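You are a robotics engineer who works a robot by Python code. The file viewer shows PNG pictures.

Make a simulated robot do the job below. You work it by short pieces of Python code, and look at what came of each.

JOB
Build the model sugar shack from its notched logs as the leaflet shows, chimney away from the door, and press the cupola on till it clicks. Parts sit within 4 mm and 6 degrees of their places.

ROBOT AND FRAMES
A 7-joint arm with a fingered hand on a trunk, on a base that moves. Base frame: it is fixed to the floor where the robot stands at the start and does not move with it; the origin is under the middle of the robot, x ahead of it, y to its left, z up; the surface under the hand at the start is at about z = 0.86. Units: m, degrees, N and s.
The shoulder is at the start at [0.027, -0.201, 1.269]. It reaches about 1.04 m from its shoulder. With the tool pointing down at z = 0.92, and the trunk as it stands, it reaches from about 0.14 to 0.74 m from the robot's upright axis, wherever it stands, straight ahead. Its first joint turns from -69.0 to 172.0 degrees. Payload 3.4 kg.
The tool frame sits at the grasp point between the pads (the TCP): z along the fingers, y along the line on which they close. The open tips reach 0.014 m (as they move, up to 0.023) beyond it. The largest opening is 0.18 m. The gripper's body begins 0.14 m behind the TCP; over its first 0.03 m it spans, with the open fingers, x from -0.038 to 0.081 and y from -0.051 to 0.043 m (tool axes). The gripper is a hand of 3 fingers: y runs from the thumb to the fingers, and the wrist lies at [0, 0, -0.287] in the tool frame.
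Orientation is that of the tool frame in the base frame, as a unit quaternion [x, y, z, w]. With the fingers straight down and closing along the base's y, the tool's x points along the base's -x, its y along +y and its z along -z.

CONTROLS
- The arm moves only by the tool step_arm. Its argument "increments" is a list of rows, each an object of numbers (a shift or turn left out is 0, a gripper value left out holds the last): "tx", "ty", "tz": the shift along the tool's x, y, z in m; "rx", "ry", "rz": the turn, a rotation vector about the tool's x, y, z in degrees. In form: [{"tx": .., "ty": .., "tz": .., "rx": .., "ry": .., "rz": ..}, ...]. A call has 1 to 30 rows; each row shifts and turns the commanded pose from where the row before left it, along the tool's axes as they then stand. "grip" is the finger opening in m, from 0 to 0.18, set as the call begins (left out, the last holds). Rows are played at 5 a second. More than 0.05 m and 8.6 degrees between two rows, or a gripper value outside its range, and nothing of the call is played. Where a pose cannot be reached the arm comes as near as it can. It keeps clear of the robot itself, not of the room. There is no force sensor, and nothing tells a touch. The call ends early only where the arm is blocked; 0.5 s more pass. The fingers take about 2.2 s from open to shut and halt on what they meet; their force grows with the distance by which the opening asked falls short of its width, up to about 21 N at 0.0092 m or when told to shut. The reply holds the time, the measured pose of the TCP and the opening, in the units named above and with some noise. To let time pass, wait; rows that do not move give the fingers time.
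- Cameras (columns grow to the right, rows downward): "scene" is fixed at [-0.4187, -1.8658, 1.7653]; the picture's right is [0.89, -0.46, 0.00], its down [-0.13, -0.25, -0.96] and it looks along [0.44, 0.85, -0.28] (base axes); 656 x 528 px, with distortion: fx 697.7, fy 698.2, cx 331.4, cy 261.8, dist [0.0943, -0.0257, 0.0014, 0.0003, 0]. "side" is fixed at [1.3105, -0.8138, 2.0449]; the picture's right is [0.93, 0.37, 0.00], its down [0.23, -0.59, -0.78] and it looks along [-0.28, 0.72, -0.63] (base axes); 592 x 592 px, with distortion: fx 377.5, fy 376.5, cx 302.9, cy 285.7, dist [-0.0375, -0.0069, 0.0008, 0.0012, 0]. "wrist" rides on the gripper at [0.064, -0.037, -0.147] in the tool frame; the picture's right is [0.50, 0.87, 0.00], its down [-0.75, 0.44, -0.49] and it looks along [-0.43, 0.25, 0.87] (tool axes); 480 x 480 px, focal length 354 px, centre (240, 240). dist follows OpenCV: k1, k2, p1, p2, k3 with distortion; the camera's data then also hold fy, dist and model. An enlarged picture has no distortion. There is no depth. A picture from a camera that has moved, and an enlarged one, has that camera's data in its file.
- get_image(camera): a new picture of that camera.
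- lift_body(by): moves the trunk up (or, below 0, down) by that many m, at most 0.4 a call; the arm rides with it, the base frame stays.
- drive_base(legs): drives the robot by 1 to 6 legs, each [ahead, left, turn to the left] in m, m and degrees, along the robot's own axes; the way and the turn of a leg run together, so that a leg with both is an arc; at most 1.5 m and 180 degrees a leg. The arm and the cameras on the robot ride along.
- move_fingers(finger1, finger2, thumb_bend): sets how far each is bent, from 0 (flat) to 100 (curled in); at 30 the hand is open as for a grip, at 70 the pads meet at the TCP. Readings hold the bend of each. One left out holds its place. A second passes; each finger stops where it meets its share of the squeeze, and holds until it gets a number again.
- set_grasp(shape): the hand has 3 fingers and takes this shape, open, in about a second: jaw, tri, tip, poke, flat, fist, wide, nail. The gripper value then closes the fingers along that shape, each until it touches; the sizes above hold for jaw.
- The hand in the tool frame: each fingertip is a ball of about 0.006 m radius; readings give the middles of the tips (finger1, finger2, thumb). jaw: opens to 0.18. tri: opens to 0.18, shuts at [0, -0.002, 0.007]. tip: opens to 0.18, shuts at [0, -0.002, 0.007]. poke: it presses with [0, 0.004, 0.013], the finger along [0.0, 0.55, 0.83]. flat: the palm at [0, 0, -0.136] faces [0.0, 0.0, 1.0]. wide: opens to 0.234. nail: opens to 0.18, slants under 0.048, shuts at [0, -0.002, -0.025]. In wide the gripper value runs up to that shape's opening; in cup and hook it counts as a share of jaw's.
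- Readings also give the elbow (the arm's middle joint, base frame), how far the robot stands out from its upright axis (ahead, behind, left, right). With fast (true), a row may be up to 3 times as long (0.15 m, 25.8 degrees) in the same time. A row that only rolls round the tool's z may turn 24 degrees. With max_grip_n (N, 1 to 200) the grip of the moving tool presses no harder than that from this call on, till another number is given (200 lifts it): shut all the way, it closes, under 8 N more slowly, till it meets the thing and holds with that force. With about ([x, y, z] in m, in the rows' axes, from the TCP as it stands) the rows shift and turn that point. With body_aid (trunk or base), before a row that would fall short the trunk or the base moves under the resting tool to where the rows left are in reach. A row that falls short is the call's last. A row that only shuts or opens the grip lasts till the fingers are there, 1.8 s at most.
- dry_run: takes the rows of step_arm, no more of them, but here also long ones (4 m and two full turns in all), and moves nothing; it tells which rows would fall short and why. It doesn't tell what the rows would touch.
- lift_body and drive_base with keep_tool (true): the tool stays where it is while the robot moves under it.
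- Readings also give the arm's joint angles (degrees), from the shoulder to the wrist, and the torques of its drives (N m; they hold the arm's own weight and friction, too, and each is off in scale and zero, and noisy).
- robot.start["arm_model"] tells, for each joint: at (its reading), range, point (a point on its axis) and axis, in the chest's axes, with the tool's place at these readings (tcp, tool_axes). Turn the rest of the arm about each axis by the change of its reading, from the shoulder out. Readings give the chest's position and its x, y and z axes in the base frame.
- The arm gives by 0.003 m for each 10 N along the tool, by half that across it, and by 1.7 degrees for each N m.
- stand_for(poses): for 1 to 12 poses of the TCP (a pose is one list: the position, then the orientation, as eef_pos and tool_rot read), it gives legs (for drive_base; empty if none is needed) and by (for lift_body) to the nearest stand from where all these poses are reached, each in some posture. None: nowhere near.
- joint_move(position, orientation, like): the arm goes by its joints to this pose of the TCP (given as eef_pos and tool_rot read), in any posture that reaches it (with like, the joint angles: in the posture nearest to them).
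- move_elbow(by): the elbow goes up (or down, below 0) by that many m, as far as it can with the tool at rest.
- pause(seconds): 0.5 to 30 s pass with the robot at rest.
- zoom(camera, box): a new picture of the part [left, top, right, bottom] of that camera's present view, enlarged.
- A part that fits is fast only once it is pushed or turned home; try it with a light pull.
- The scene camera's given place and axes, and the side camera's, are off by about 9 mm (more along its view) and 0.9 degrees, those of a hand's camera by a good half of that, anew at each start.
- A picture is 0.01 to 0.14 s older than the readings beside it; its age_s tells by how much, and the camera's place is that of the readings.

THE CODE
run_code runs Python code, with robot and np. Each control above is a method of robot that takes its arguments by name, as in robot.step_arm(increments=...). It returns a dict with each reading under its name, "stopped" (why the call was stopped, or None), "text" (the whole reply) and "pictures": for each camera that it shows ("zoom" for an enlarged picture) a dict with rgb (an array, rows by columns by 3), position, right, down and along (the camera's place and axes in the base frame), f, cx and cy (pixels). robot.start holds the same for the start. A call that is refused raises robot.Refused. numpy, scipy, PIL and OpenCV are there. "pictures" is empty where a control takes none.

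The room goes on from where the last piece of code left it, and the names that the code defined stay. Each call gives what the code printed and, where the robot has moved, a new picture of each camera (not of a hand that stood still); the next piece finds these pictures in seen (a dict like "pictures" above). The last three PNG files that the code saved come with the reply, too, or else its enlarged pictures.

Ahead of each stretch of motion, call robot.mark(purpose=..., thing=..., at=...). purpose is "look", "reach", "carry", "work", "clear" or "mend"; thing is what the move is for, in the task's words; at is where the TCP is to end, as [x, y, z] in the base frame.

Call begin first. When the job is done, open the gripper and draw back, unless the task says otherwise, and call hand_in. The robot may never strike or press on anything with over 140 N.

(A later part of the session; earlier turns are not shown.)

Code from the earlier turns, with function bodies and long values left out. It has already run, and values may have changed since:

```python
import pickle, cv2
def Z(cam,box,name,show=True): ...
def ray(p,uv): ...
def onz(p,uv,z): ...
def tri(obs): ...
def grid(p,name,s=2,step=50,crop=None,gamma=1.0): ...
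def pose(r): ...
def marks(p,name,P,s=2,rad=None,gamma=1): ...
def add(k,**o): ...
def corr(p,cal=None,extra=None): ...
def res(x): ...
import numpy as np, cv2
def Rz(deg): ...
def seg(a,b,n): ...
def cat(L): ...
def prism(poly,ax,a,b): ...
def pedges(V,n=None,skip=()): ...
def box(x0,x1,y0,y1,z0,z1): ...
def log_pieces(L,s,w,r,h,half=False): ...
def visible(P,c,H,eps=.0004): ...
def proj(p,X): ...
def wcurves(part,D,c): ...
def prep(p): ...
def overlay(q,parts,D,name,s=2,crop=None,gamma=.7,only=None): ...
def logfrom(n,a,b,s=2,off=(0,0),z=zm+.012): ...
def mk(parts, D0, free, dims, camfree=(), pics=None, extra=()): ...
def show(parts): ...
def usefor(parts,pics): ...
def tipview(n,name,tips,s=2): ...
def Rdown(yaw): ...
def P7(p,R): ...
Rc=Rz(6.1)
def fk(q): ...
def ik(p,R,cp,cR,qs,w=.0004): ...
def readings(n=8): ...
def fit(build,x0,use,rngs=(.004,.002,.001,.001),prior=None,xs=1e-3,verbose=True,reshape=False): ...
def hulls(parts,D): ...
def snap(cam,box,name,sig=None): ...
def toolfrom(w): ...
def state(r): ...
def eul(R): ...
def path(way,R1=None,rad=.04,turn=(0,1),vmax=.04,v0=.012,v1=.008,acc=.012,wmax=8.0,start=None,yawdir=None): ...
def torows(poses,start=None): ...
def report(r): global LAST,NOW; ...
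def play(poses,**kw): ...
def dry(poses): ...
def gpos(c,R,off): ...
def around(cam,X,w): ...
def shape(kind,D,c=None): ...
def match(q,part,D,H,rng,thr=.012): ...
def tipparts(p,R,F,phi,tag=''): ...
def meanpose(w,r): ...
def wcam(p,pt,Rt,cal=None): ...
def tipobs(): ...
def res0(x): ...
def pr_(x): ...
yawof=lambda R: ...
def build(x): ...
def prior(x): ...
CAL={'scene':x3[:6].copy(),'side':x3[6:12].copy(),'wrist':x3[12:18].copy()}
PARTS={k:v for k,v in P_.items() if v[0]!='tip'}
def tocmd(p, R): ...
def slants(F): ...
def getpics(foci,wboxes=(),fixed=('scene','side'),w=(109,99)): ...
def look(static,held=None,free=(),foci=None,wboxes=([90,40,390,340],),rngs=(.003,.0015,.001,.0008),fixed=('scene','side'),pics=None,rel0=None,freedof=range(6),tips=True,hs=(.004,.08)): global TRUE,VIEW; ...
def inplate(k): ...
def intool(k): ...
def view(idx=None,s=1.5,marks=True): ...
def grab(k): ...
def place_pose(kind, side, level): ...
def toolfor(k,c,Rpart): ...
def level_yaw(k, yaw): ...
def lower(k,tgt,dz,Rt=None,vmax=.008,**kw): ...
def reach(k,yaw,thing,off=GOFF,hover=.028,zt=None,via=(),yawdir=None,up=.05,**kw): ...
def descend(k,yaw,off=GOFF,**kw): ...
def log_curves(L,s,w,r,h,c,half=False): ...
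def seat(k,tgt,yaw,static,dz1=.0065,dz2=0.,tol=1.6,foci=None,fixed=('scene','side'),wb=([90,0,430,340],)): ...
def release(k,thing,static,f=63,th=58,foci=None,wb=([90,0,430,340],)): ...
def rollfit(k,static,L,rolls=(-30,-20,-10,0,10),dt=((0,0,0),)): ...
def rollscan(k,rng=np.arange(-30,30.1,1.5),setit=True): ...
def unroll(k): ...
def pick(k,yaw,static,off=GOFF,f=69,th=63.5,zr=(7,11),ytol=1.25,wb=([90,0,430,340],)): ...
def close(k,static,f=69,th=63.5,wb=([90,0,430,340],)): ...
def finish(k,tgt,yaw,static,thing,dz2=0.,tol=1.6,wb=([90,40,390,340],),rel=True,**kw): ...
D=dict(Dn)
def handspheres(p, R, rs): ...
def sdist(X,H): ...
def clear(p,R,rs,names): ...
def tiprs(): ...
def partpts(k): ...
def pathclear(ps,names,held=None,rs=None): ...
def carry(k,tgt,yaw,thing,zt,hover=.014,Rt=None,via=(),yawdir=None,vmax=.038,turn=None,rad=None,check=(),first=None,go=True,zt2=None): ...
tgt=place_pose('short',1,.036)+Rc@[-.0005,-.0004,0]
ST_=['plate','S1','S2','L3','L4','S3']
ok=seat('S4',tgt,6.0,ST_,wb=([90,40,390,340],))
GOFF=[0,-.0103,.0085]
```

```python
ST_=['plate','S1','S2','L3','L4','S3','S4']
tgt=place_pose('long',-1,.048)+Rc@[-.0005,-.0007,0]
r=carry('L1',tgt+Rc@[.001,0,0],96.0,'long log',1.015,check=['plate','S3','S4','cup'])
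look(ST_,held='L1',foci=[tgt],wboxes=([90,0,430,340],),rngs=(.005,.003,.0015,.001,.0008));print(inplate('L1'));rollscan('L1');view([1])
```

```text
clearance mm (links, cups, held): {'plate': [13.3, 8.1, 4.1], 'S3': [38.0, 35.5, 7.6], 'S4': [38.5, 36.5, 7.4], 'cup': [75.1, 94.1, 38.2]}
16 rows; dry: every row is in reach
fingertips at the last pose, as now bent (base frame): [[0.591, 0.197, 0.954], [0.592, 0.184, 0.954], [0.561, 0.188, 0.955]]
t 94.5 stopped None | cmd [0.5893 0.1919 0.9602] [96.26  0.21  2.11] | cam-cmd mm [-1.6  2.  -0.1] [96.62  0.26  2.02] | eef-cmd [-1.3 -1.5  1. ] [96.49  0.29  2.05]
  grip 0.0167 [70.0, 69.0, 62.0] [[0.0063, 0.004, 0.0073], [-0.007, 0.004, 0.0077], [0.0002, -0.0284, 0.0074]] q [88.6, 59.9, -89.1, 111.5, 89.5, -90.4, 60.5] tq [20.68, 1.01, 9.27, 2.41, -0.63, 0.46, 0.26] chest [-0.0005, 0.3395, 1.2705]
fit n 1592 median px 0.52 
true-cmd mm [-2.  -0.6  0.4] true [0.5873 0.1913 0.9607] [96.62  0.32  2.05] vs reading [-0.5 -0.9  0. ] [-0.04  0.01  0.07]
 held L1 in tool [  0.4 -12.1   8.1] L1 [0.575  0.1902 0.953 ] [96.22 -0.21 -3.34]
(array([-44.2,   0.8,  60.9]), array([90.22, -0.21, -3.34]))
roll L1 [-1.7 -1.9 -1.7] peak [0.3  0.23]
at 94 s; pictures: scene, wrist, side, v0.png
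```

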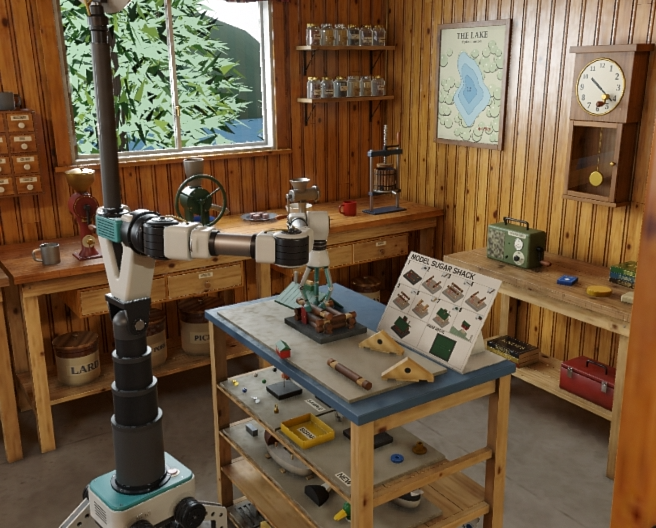

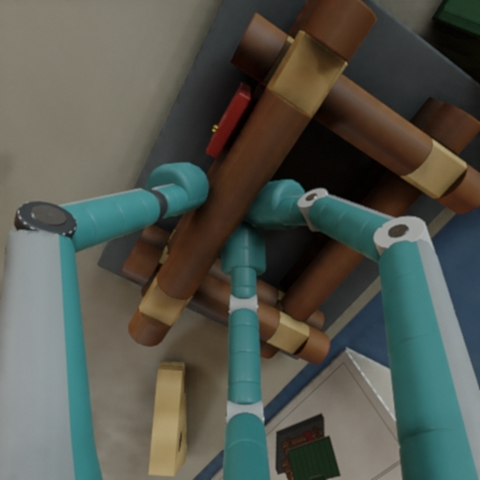

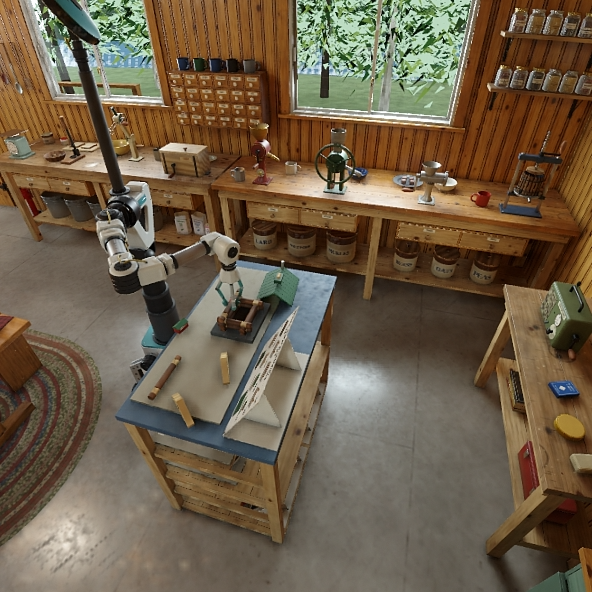

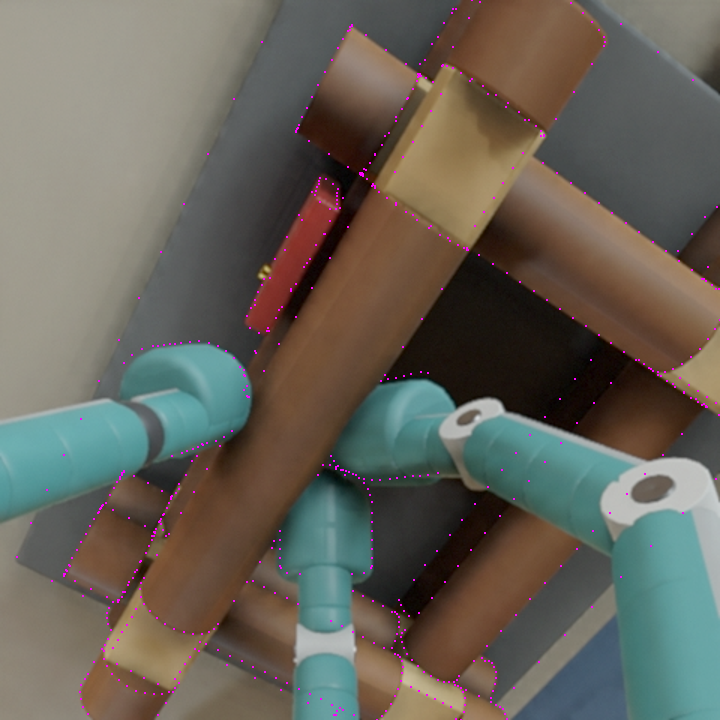

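```python
ok=seat('L1',tgt,96.0,ST_)
if ok: release('L1','long log',ST_)
rollscan('L1');view([2])
```

```text
roll L1 [-1.7 -1.9 -1.7] peak [0.3  0.23]
t 95.2 stopped None | cmd [0.5884 0.1902 0.9534] [96.05  0.42  3.78] | cam-cmd mm [-2.   1.   1.2] [96.22  0.19  3.84] | eef-cmd [-2.5 -0.2  0.1] [96.09  0.03  3.98]
  grip 0.0167 [70.0, 69.0, 62.0] [[0.0063, 0.004, 0.0073], [-0.007, 0.004, 0.0077], [0.0002, -0.0284, 0.0074]] q [88.0, 59.2, -89.2, 109.7, 90.7, -90.8, 59.9] tq [21.04, 0.59, 9.74, 1.64, -0.43, 0.47, 0.13] chest [-0.0005, 0.3393, 1.2705]
fit n 1551 median px 0.54 
true-cmd mm [-2.5 -0.4  0. ] true [0.5859 0.1898 0.9534] [96.2   0.15  3.92] vs reading [-0.2 -0.8 -0.6] [-0.05  0.    0.05]
 held L1 in tool [  0.4 -12.2   8.1] L1 [0.5732 0.1889 0.9462] [95.8  -0.28 -1.24]
err [-0.6  0.4  6.1] (array([-46.1,  -0.3,  54.1]), array([89.79, -0.28, -1.24]))
t 96.0 stopped None | cmd [0.589  0.1899 0.9473] [96.24  0.42  3.78] | cam-cmd mm [-2.3  1.1  1. ] [96.21  0.19  3.79] | eef-cmd [-1.5 -0.2  0.7] [96.09  0.19  3.99]
  grip 0.0167 [70.0, 69.0, 62.0] [[0.0063, 0.004, 0.0073], [-0.0073, 0.0033, 0.0069], [0.0002, -0.0284, 0.0074]] q [87.5, 59.2, -89.4, 109.5, 90.1, -90.3, 59.7] tq [20.62, 1.2, 9.43, 1.55, -0.61, 0.45, 0.15] chest [-0.0006, 0.3393, 1.2705]
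fit n 1538 median px 0.54 
true-cmd mm [-2.3 -0.4  0.1] true [0.5868 0.1895 0.9474] [96.21  0.23  3.89] vs reading [-0.4 -0.9 -0.8] [-0.04 -0.01  0.06]
 held L1 in tool [  0.4 -12.1   8.2] L1 [0.5742 0.1885 0.94  ] [95.8   0.05 -2.02]
err [ 0.3 -0.1 -0. ] (array([-45.2,  -0.8,  48. ]), array([89.79,  0.05, -2.02]))
t 97.0 stopped None | cmd [0.589  0.1899 0.9473] [96.24  0.42  3.78] | cam-cmd mm [-2.1  1.1  1. ] [96.19  0.16  3.78] | eef-cmd [-1.4 -0.3  0.7] [96.09  0.2   3.83]
  grip 0.0357 [63.0, 63.0, 57.0] [[0.0194, 0.0105, 0.0067], [-0.0188, 0.0104, 0.0075], [-0.0001, -0.0364, 0.0065]] q [87.5, 59.2, -89.4, 109.4, 90.1, -90.3, 59.6] tq [21.47, 1.05, 9.46, 1.98, -0.54, 0.28, 0.22] chest [-0.0006, 0.3394, 1.2705]
fit n 1649 median px 0.56 
true-cmd mm [-2.1 -0.5  0.1] true [0.5869 0.1894 0.9474] [96.24  0.24  3.82] vs reading [-0.3 -0.9 -0.8] [-0.05  0.01  0.1 ]
 L1 [0.573  0.1882 0.9401] [96.02  0.02 -1.16]
placed (array([-46.4,  -0.9,  48. ]), array([90.01,  0.02, -1.16]))
roll L1 [-0.5  0.6 -0.1] peak [0.3  0.29]
at 97 s; pictures: scene, wrist, side, v0.png
```

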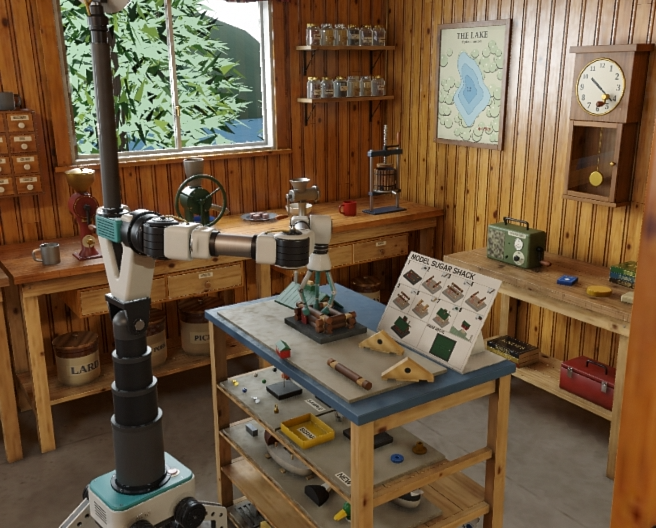

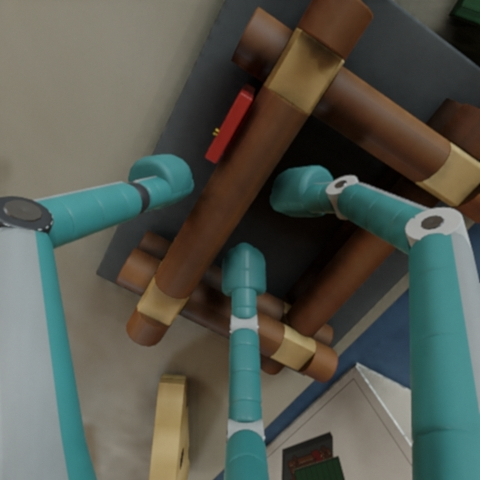

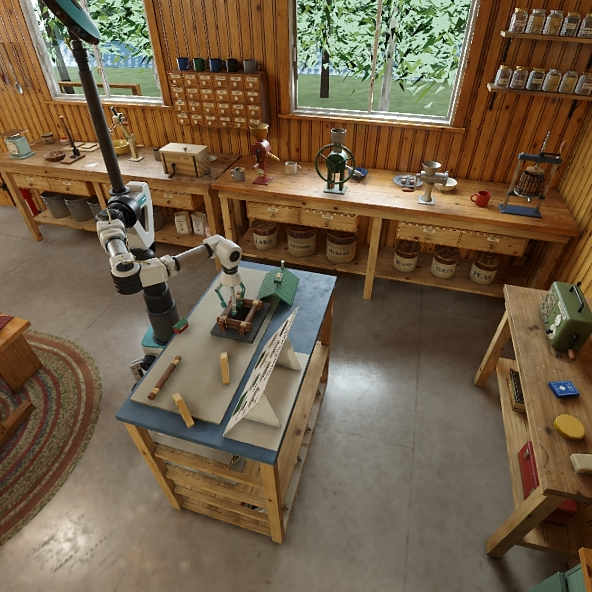

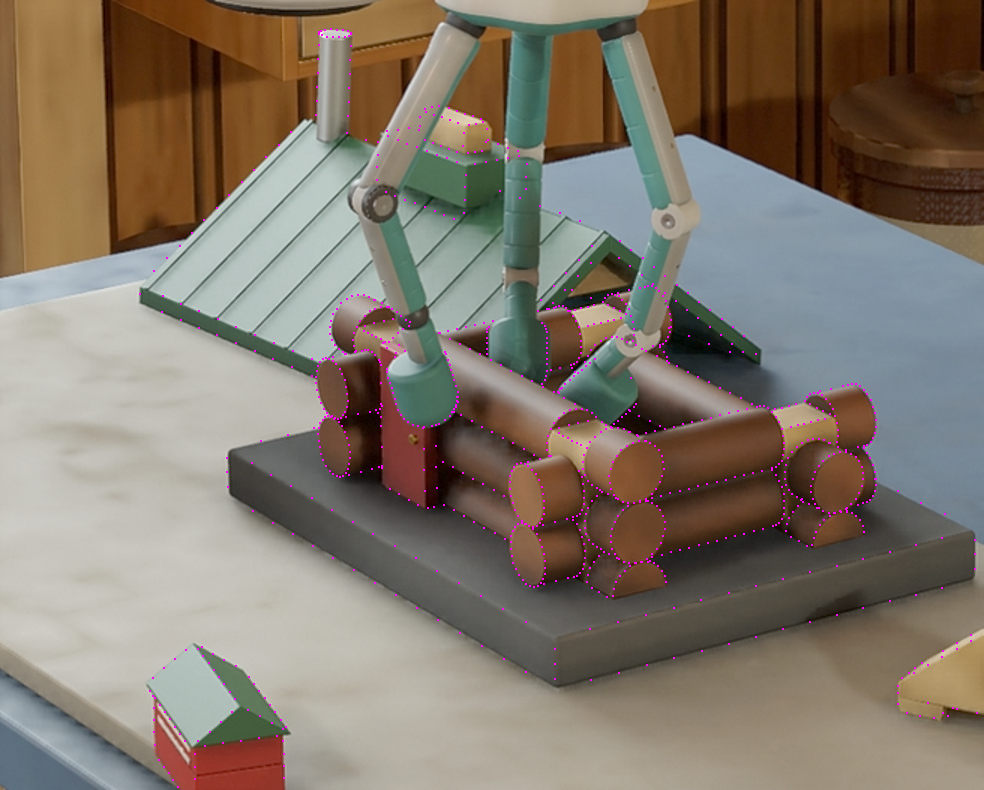

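```python
GOFF=[0,-.0108,.0085]
r=reach('L2',95.3,'long log',off=GOFF,up=.05)
look(['GB','GA'],free=['L2'],foci=[PARTS['L2'][2]],wboxes=([90,0,430,340],));print(intool('L2'));rollscan('L2')
PARTS['L2']=('long',Rz(yawof(PARTS['L2'][1])),PARTS['L2'][2])
print(pick('L2',95.3,['GB','GA'],off=GOFF,zr=(6.5,10.8)));view([1])
```

```text
15 rows; dry: every row is in reach
fingertips at the last pose, as now bent (base frame): [[0.52, -0.173, 0.915], [0.524, -0.21, 0.915], [0.475, -0.196, 0.915]]
t 100.5 stopped None | cmd [ 0.5122 -0.1917  0.9203] [95.29  0.18 -0.03] | cam-cmd mm [-1.6  1.7  2.1] [95.48  0.18  0.1 ] | eef-cmd [-2.8 -0.9  3.2] [95.27  0.15  0.17]
  grip 0.0358 [63.0, 63.0, 57.0] [[0.0194, 0.0105, 0.0067], [-0.0188, 0.0104, 0.0075], [-0.0001, -0.0364, 0.0065]] q [80.8, 98.5, -88.5, 104.6, 88.8, -81.1, 16.4] tq [8.06, 5.18, 8.64, 1.78, -0.73, 0.37, 0.2] chest [-0.0018, 0.3369, 1.2654]
fit n 914 median px 0.42 
true-cmd mm [-1.7 -0.5  2.3] true [ 0.5105 -0.1922  0.9225] [95.34  0.17  0.15] vs reading [ 0.6 -0.9 -0.4] [-0.    0.02 -0.03]
 L2 [ 0.4994 -0.1931  0.8839] [95.27 -0.   -1.63]
[  0.2 -11.1  38.6]
roll L2 [-0.2  1.6  0.2] peak [0.21 0.31]
t 101.8 stopped None | cmd [ 0.5118 -0.1916  0.8902] [95.24  0.02 -0.19] | cam-cmd mm [-2.   0.6  0.4] [95.36  0.14  0.13] | eef-cmd [-0.7 -0.3  0.8] [95.27  0.08  0.08]
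  grip 0.0358 [63.0, 63.0, 57.0] [[0.0194, 0.0105, 0.0067], [-0.0188, 0.0104, 0.0075], [-0.0001, -0.0364, 0.0065]] q [78.3, 97.8, -90.9, 103.8, 87.9, -76.2, 16.4] tq [7.45, 5.21, 9.13, 2.48, -0.54, 0.4, 0.19] chest [-0.0018, 0.337, 1.2654]
fit n 548 median px 0.47 
true-cmd mm [-2.5 -2.2  1.1] true [ 0.5093 -0.1938  0.8912] [95.32  0.12  0.12] vs reading [-1.2 -2.3  0.4] [-0.01  0.01  0.01]
in tool [ 1.6 -9.8  7.3]
t 103.1 stopped None | cmd [ 0.5118 -0.1916  0.8902] [95.24  0.02 -0.19] | cam-cmd mm [-1.7  0.7  0.6] [95.36  0.14  0.1 ] | eef-cmd [-0.4 -0.2  1. ] [95.27  0.08  0.08]
  grip 0.0171 [69.0, 69.0, 62.0] [[0.007, 0.0057, 0.0071], [-0.008, 0.0047, 0.0081], [-0.0004, -0.0263, 0.0071]] q [78.3, 97.8, -90.8, 103.8, 87.9, -76.2, 16.4] tq [7.82, 4.92, 9.2, 1.6, -0.5, 0.42, 0.14] chest [-0.0018, 0.337, 1.2654]
fit n 813 median px 0.42 
true-cmd mm [-2.  -1.8  1.2] true [ 0.5098 -0.1934  0.8913] [95.29  0.12  0.11] vs reading [-0.9 -2.1  0.3] [-0.01  0.01 -0.02]
 held L2 in tool [  1.2 -10.4   7.5] L2 [ 0.4993 -0.1932  0.8838] [95.01 -0.01 -3.73]
roll L2 [-1.4 -2.2 -1.5] peak [0.39 0.34]
True
at 103 s; pictures: scene, wrist, side, v0.png
```

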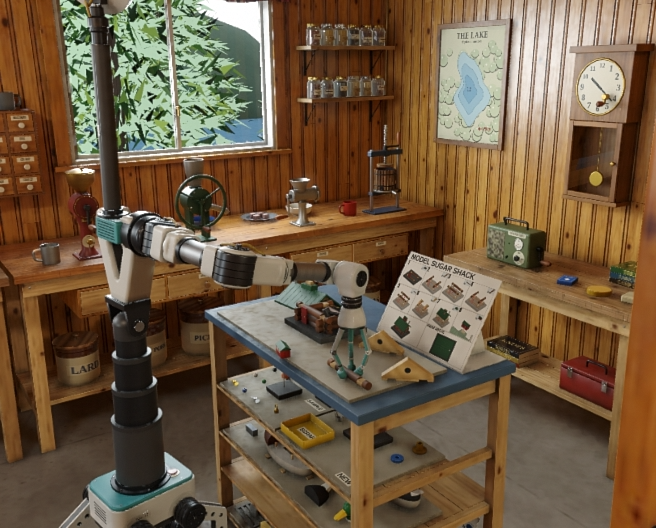

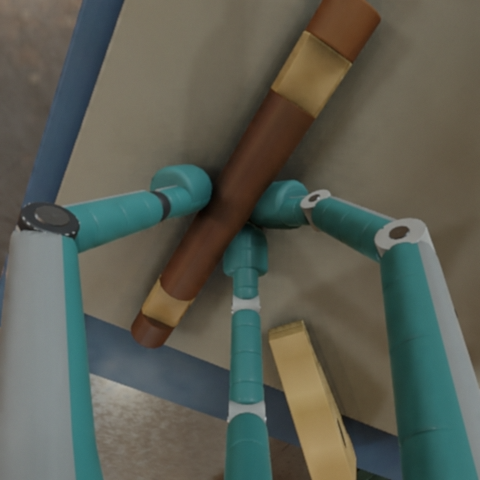

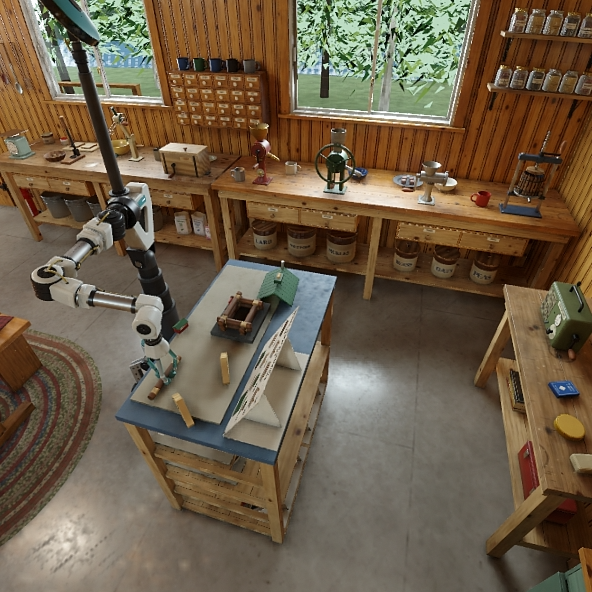

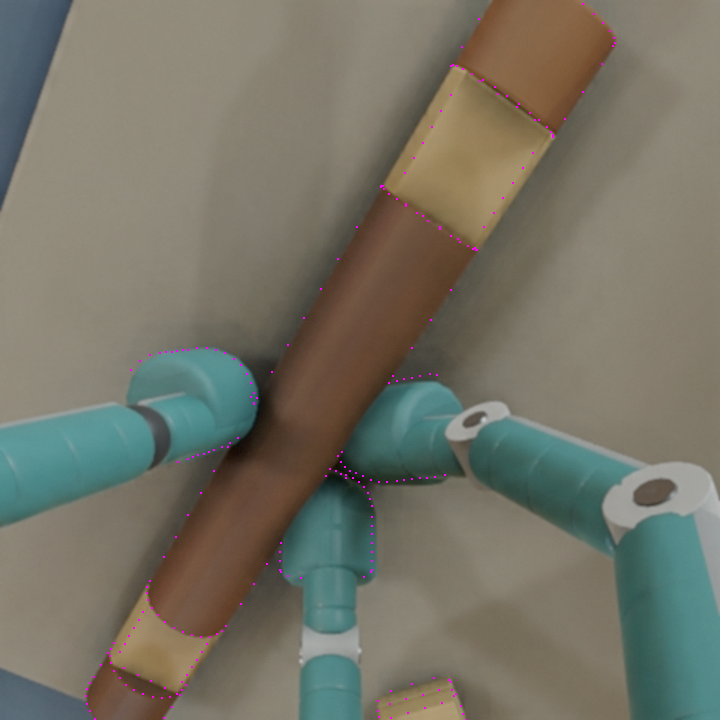

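```python
ST_=['plate','S1','S2','L3','L4','S3','S4','L1']
tgt=place_pose('long',1,.048)+Rc@[-.0005,-.0007,0]
r=carry('L2',tgt,96.0,'long log',1.015,check=['plate','S3','S4','L1','GA','roof'])
look(ST_,held='L2',foci=[tgt],wboxes=([90,0,430,340],),rngs=(.005,.003,.0015,.001,.0008));print(inplate('L2'))
if np.abs((PARTS['L2'][2]-tgt)[:2]).max()<.005:
    ok=seat('L2',tgt,96.0,ST_)
    if ok: release('L2','long log',ST_)
rollscan('L2');view([1,2])
```

```text
clearance mm (links, cups, held): {'plate': [45.5, 39.3, 37.8], 'S3': [36.9, 33.9, 7.9], 'S4': [38.4, 35.6, 8.1], 'L1': [51.3, 45.4, 44.7], 'GA': [88.0, 79.0, 70.2], 'roof': [86.1, 113.8, 40.4]}
19 rows; dry: every row is in reach
fingertips at the last pose, as now bent (base frame): [[0.679, 0.206, 0.955], [0.68, 0.192, 0.954], [0.649, 0.196, 0.954]]
t 107.3 stopped None | cmd [0.676  0.1997 0.9601] [96.24  0.02  1.34] | cam-cmd mm [-3.9  0.3  2.6] [96.22 -0.05  1.13] | eef-cmd [-2.4 -1.3  2.8] [96.48 -0.14  1.05]
  grip 0.0167 [69.0, 69.0, 62.0] [[0.0061, 0.0037, 0.007], [-0.0065, 0.0038, 0.0067], [0.0008, -0.0266, 0.008]] q [83.7, 50.6, -80.8, 92.6, 85.8, -94.1, 50.6] tq [24.92, 2.27, 8.82, 3.0, -0.71, 0.41, 0.2] chest [-0.0003, 0.341, 1.2672]
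fit n 1191 median px 0.58 
true-cmd mm [-1.7 -0.4  1.8] true [0.6743 0.1993 0.9619] [96.37 -0.09  1.05] vs reading [ 1.4  0.1 -0.9] [-0.01 -0.03  0.01]
 held L2 in tool [  1.3 -11.3   7.2] L2 [0.6628 0.1993 0.9549] [95.83 -0.77 -4.92]
(array([44.1,  0.7, 62.9]), array([89.83, -0.77, -4.92]))
roll L2 [-2.5 -3.6 -2.8] peak [0.32 0.23]
t 108.3 stopped None | cmd [0.677  0.1985 0.9512] [96.44  0.78  4.18] | cam-cmd mm [-1.6  3.1  3.6] [96.34  0.6   4.23] | eef-cmd [-0.1 -1.   3.5] [96.1   0.5   4.33]
  grip 0.0167 [69.0, 69.0, 62.0] [[0.0061, 0.0037, 0.007], [-0.0065, 0.0038, 0.0067], [0.0008, -0.0266, 0.008]] q [83.6, 48.2, -81.1, 88.0, 87.2, -96.0, 48.7] tq [25.5, 1.86, 9.04, 2.07, -0.62, 0.42, 0.14] chest [-0.0004, 0.341, 1.2672]
fit n 1270 median px 0.57 
true-cmd mm [-1.4  0.5  2.9] true [0.6756 0.199  0.9541] [96.25  0.57  4.26] vs reading [-0.5 -0.6 -0.7] [-0.02 -0.03  0.03]
 held L2 in tool [  1.3 -11.4   7.2] L2 [0.6637 0.1989 0.9477] [95.66 -0.1  -1.33]
err [0.4 0.9 7.7] (array([44.9,  0.2, 55.7]), array([89.65, -0.1 , -1.33]))
t 109.0 stopped None | cmd [0.6767 0.1976 0.9435] [96.78  0.78  4.18] | cam-cmd mm [-0.9  2.6  2.3] [96.74  0.39  4.24] | eef-cmd [-0.9 -0.8  3.6] [96.67  0.4   4.25]
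  grip 0.0167 [69.0, 69.0, 62.0] [[0.0061, 0.0037, 0.007], [-0.0065, 0.0038, 0.0067], [0.0008, -0.0266, 0.008]] q [83.9, 48.3, -82.9, 87.7, 87.5, -94.6, 48.0] tq [25.11, 1.98, 8.58, 2.59, -0.39, 0.57, 0.18] chest [-0.0007, 0.341, 1.2676]
fit n 1234 median px 0.59 
true-cmd mm [-0.9  0.2  2.6] true [0.6757 0.1978 0.9461] [96.75  0.42  4.21] vs reading [-0.  -0.7 -0.4] [-0.02 -0.03  0.04]
 held L2 in tool [  1.2 -11.6   6.9] L2 [0.6636 0.1975 0.94  ] [96.03 -0.07 -2.22]
err [ 0.2 -0.5 -0. ] (array([44.7, -1.2, 48. ]), array([90.03, -0.07, -2.22]))
t 110.1 stopped None | cmd [0.6767 0.1976 0.9435] [96.78  0.78  4.18] | cam-cmd mm [-2.4  1.2  3.4] [96.72  0.45  4.3 ] | eef-cmd [-0.9  0.   0.3] [96.67  0.4   4.25]
  grip 0.0366 [63.0, 63.0, 57.0] [[0.019, 0.0108, 0.0064], [-0.0188, 0.0114, 0.0067], [0.0005, -0.0353, 0.0066]] q [83.9, 48.3, -83.0, 87.8, 87.5, -94.5, 48.0] tq [25.68, 2.33, 9.28, 2.49, -0.58, 0.24, 0.07] chest [-0.0006, 0.3409, 1.2676]
fit n 1310 median px 0.6 
true-cmd mm [-1.1  0.   1.5] true [0.6755 0.1976 0.945 ] [96.79  0.46  4.21] vs reading [ 0.5 -0.6 -0.4] [-0.02 -0.06  0.09]
 L2 [0.6626 0.1973 0.94  ] [95.9  -0.05 -2.04]
placed (array([43.6, -1.3, 47.9]), array([89.89, -0.05, -2.04]))
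roll L2 [-0.2  1.1  0.2] peak [0.3  0.22]
at 110 s; pictures: scene, wrist, side, v0.png, v1.png
```

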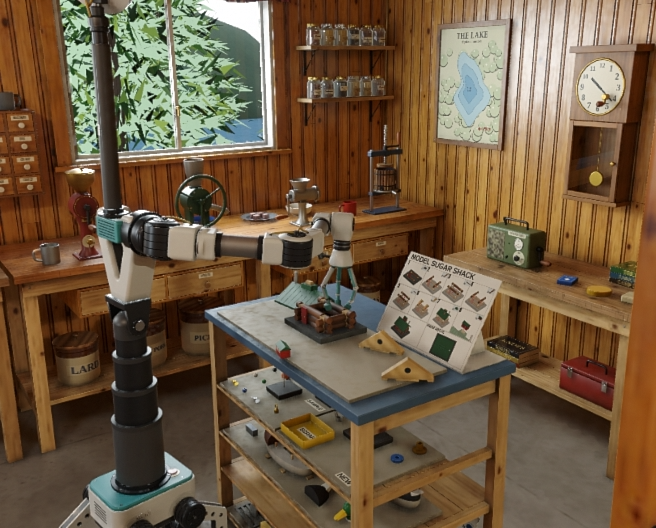

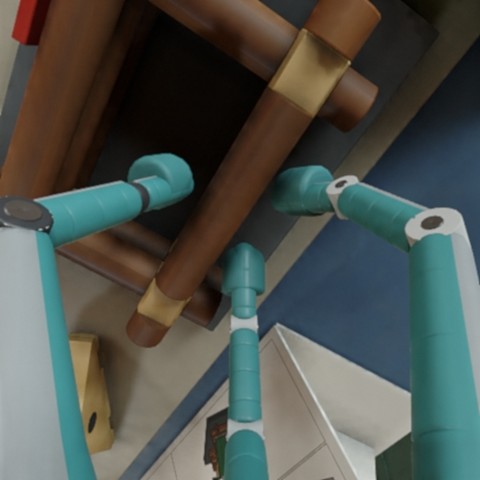

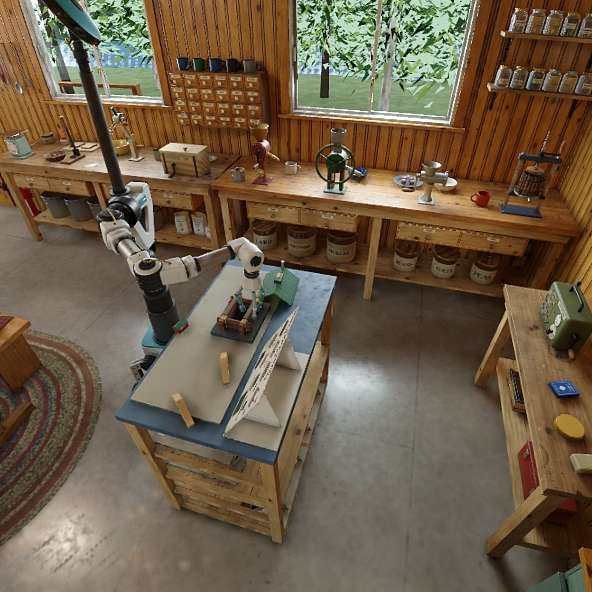

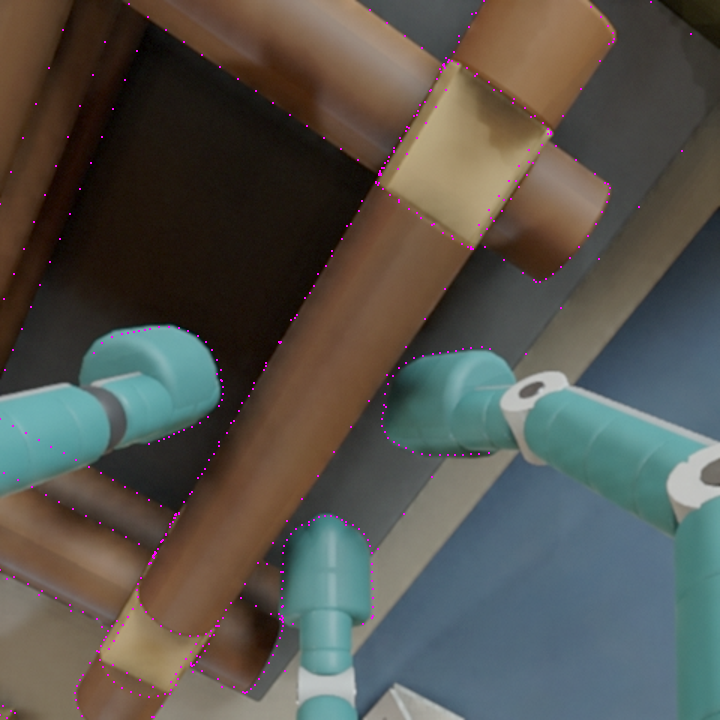

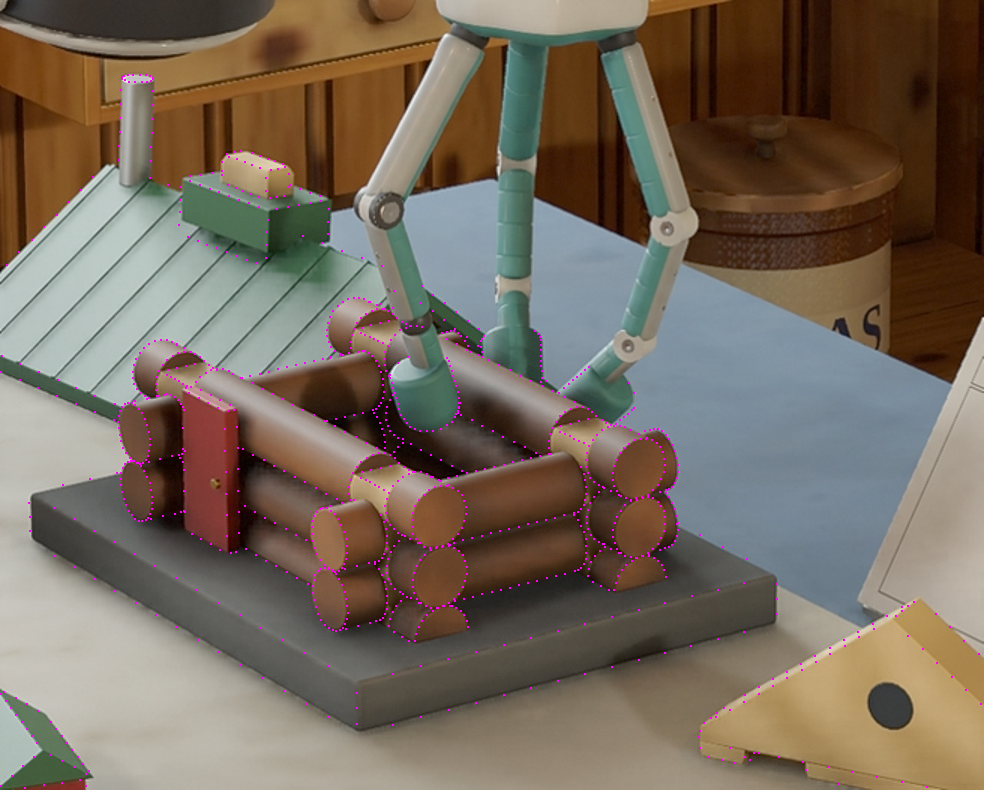

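```python
pickle.dump((CAL,PARTS,D),open('cal2.pkl','wb'))
GG=[0,-.011,.039]
r=reach('GA',124,'gable',off=GG,hover=.047,up=.055)
look(['GB','plate'],free=['GA'],foci=[PARTS['GA'][2]+[0,0,.03]],wboxes=([90,0,430,340],));print(intool('GA'))
p=snap('scene',around('scene',PARTS['GA'][2]+[0,0,.02],56),'gz');overlay(corr(p),{},D,'v1',s=2);view([1])
```

```text
11 rows; dry: every row is in reach
fingertips at the last pose, as now bent (base frame): [[0.696, -0.041, 0.951], [0.717, -0.073, 0.952], [0.667, -0.083, 0.951]]
t 112.9 stopped None | cmd [ 0.6983 -0.0624  0.9567] [123.97   0.32  -0.03] | cam-cmd mm [-0.2  0.8  2. ] [124.18   0.29   0.05] | eef-cmd [ 1.2 -0.1  1.4] [124.21   0.31   0.1 ]
  grip 0.0362 [63.0, 63.0, 57.0] [[0.019, 0.0108, 0.0064], [-0.0188, 0.0114, 0.0067], [0.0005, -0.0353, 0.0066]] q [83.9, 66.6, -81.6, 77.7, 86.1, -90.7, -7.9] tq [20.56, 3.44, 8.35, 2.23, -0.67, 0.47, 0.17] chest [-0.0005, 0.338, 1.2678]
fit n 610 median px 0.42 
true-cmd mm [ 1.  -1.3  2. ] true [ 0.6994 -0.0637  0.9587] [124.21   0.36   0.05] vs reading [ 0.5 -1.7  0.3] [-0.04 -0.05  0.02]
 GA [ 0.6878 -0.0687  0.8726] [123.87   0.09   0.3 ]
[  2.9 -12.3  86.1]
at 113 s; pictures: scene, wrist, side, v1.png, v0.png
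```

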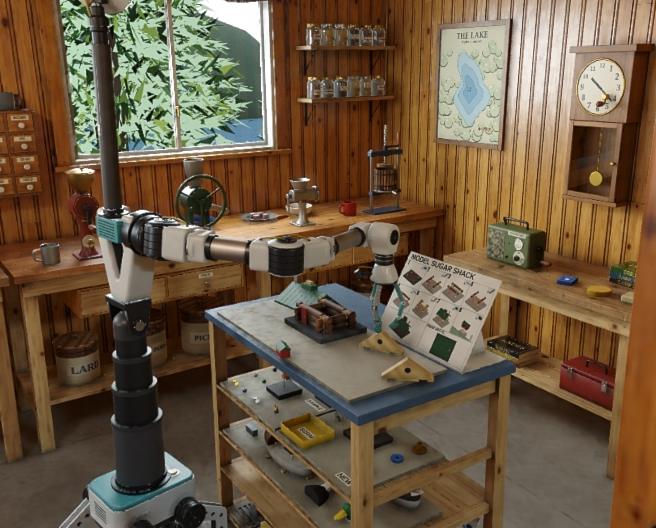

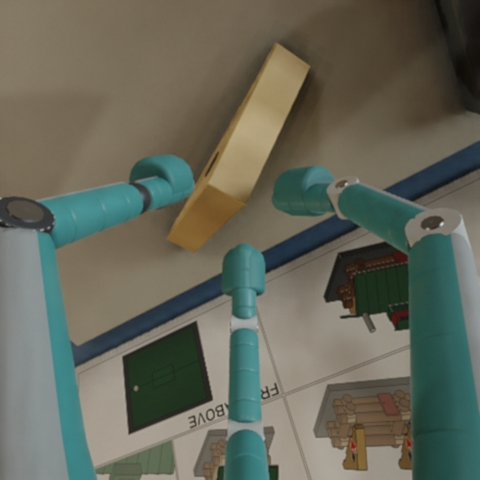

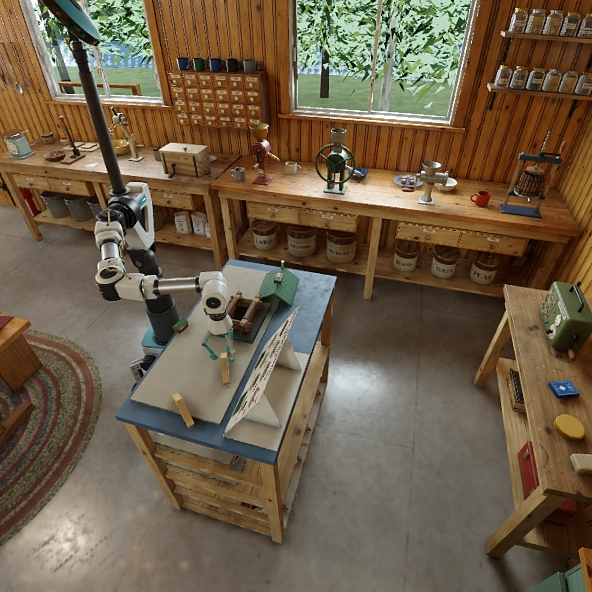

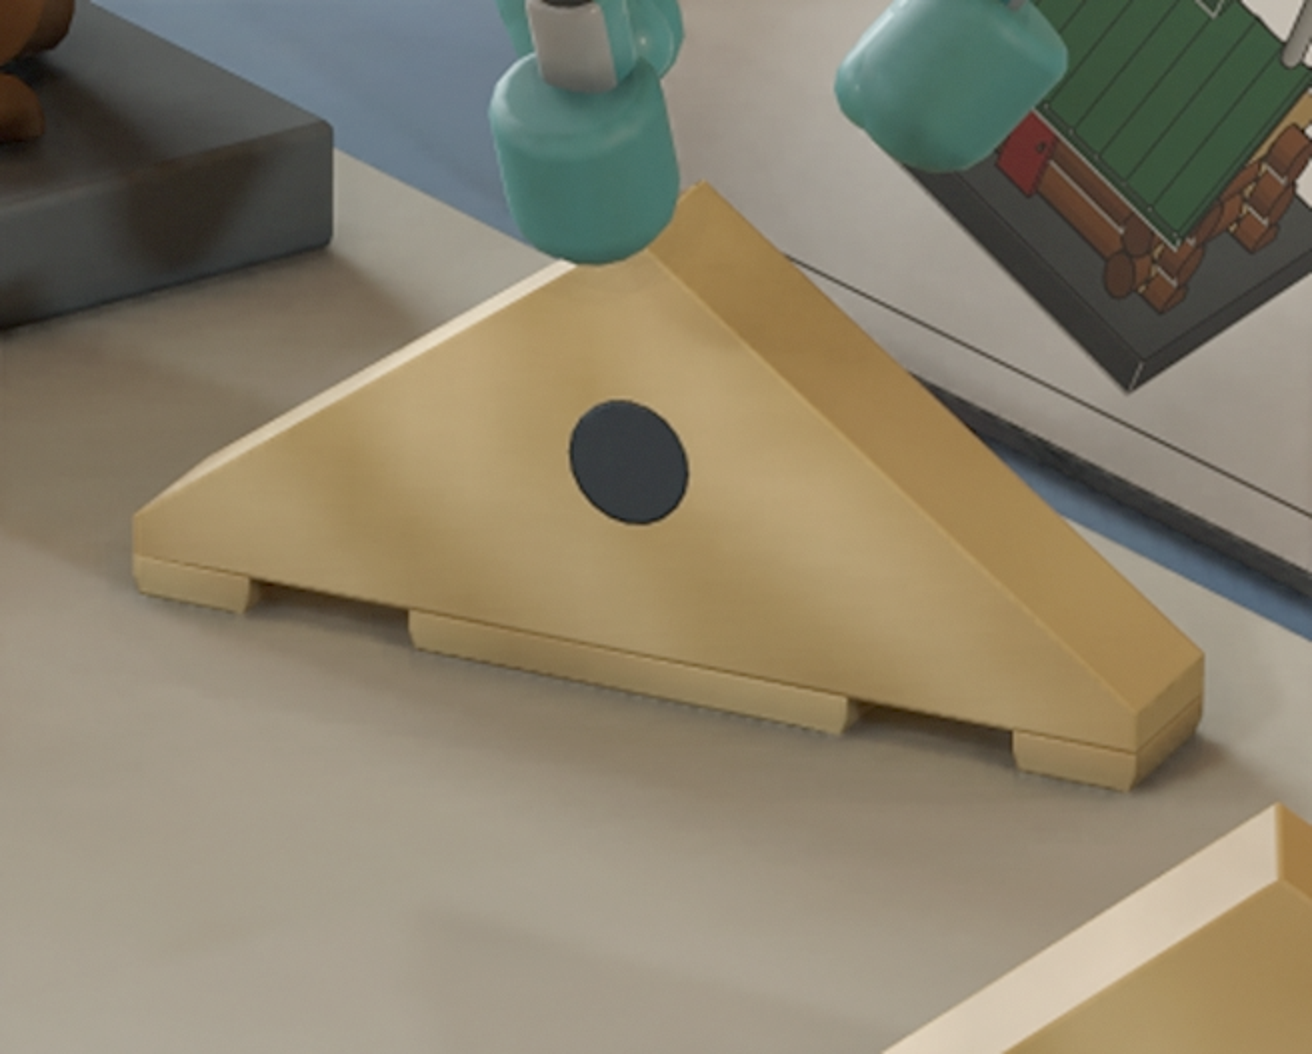

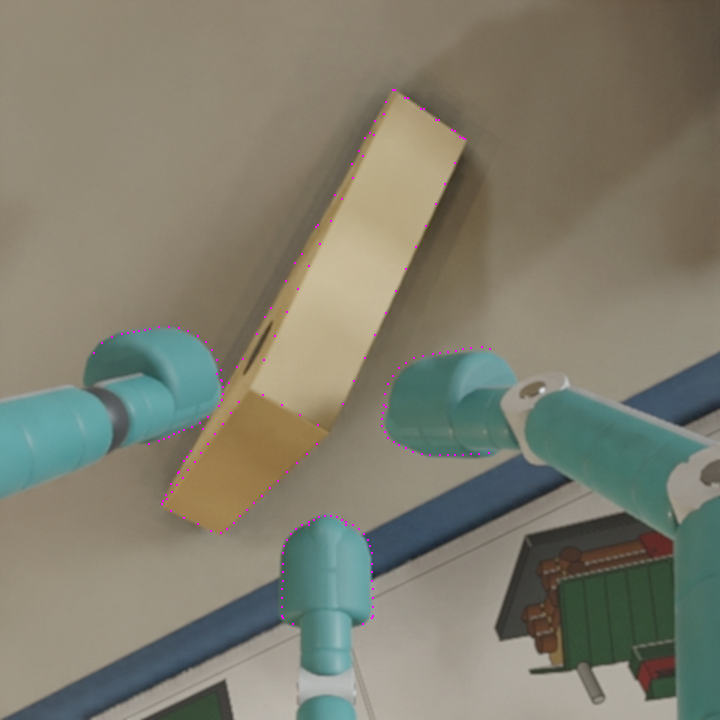

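```python
PARTS['GA']=('gable',Rz(yawof(PARTS['GA'][1])),np.r_[PARTS['GA'][2][:2],.8724])
print(pick('GA',123.9,['GB','plate'],off=GG,zr=(36,42),ytol=1.6));view([1])
```

```text
t 114.4 stopped None | cmd [ 0.6959 -0.0613  0.9094] [123.66  -0.04  -0.08] | cam-cmd mm [-1.4  0.8 -1.2] [123.71   0.    -0.06] | eef-cmd [-0.6 -0.3 -0.6] [123.69   0.     0.  ]
  grip 0.0362 [63.0, 63.0, 57.0] [[0.019, 0.0108, 0.0064], [-0.0188, 0.0114, 0.0067], [0.0005, -0.0353, 0.0066]] q [78.9, 66.8, -82.0, 77.9, 85.6, -85.4, -7.3] tq [19.64, 4.62, 8.83, 2.49, -0.74, 0.49, 0.19] chest [-0.0004, 0.338, 1.2678]
fit n 343 median px 0.5 {'0:GA': 94, '1:GA': 94, '2:f0': 6, '2:f1': 11, '2:f2': 34, '3:f0': 38, '3:f1': 32, '3:f2': 34}
true-cmd mm [-1.2 -1.5 -0.4] true [ 0.6947 -0.0628  0.909 ] [123.75   0.01  -0.06] vs reading [-0.2 -1.8  0.5] [ 0.01 -0.03  0.05]
in tool [-1.1 -9.  36.6]
False
at 114 s; pictures: scene, wrist, side, v0.png
```

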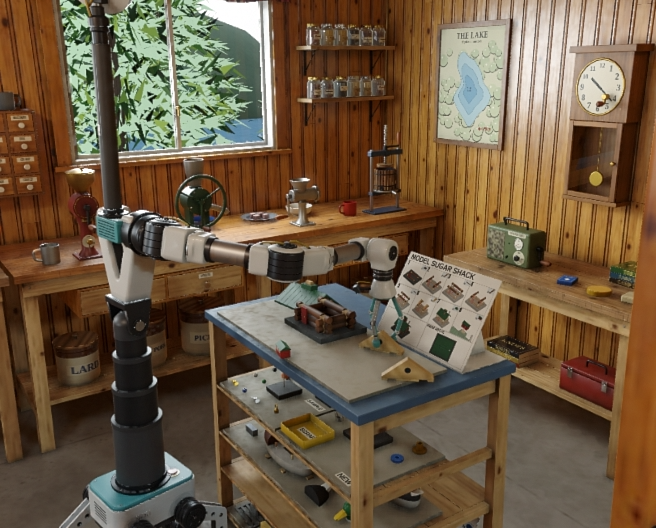

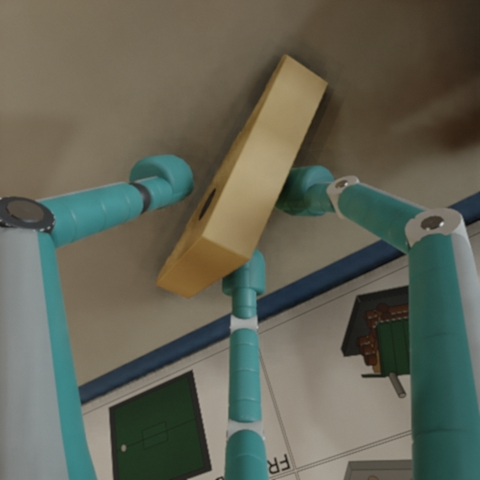

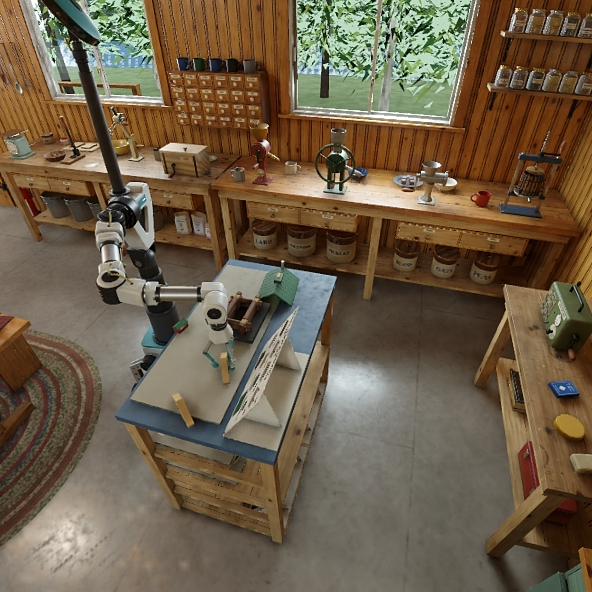

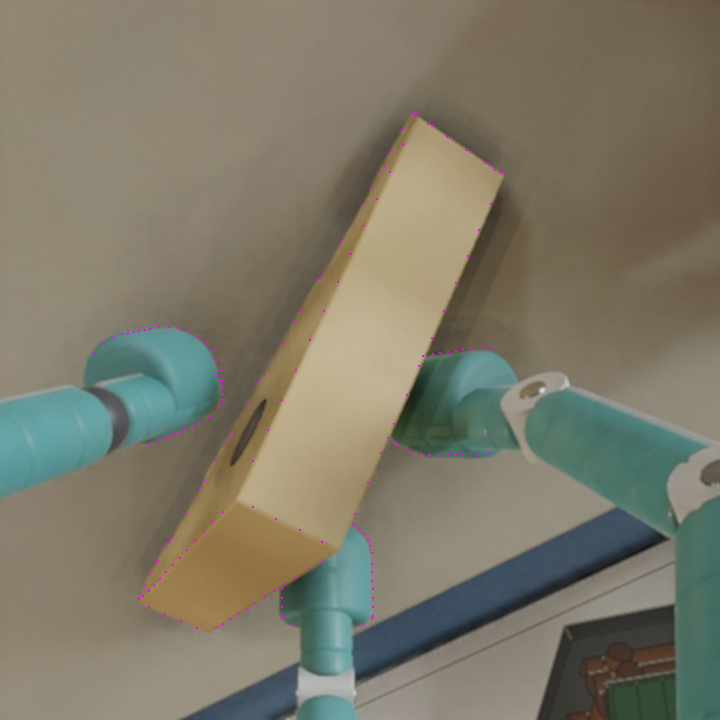

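```python
close('GA',['GB','plate'],f=67.2,th=64.5);view([1])
```

```text
t 115.7 stopped None | cmd [ 0.6959 -0.0613  0.9094] [123.66  -0.04  -0.08] | cam-cmd mm [-1.4  0.9 -0.6] [123.72   0.06  -0.06] | eef-cmd [-0.6 -0.2 -0.1] [123.69   0.     0.  ]
  grip 0.0184 [67.0, 67.0, 64.0] [[0.0122, 0.0079, 0.0062], [-0.0105, 0.0083, 0.0078], [0.001, -0.0248, 0.0084]] q [78.9, 66.8, -82.0, 77.9, 85.5, -85.4, -7.3] tq [20.32, 3.74, 8.93, 1.79, -0.59, 0.5, 0.16] chest [-0.0006, 0.3381, 1.2678]
fit n 458 median px 0.46 {'0:GA': 89, '1:GA': 90, '2:GA': 101, '2:f1': 4, '2:f2': 16, '3:GA': 90, '3:f0': 25, '3:f1': 16, '3:f2': 27}
true-cmd mm [-0.9 -0.7 -0. ] true [ 0.6949 -0.062   0.9094] [123.72   0.05  -0.03] vs reading [ 0.1 -1.   0.4] [-0.02 -0.01  0.01]
 held GA in tool [-1.3 -8.3 37. ] GA [ 0.6888 -0.0677  0.8724] [123.64   0.04  -0.23]
at 116 s; pictures: scene, wrist, side, v0.png
```

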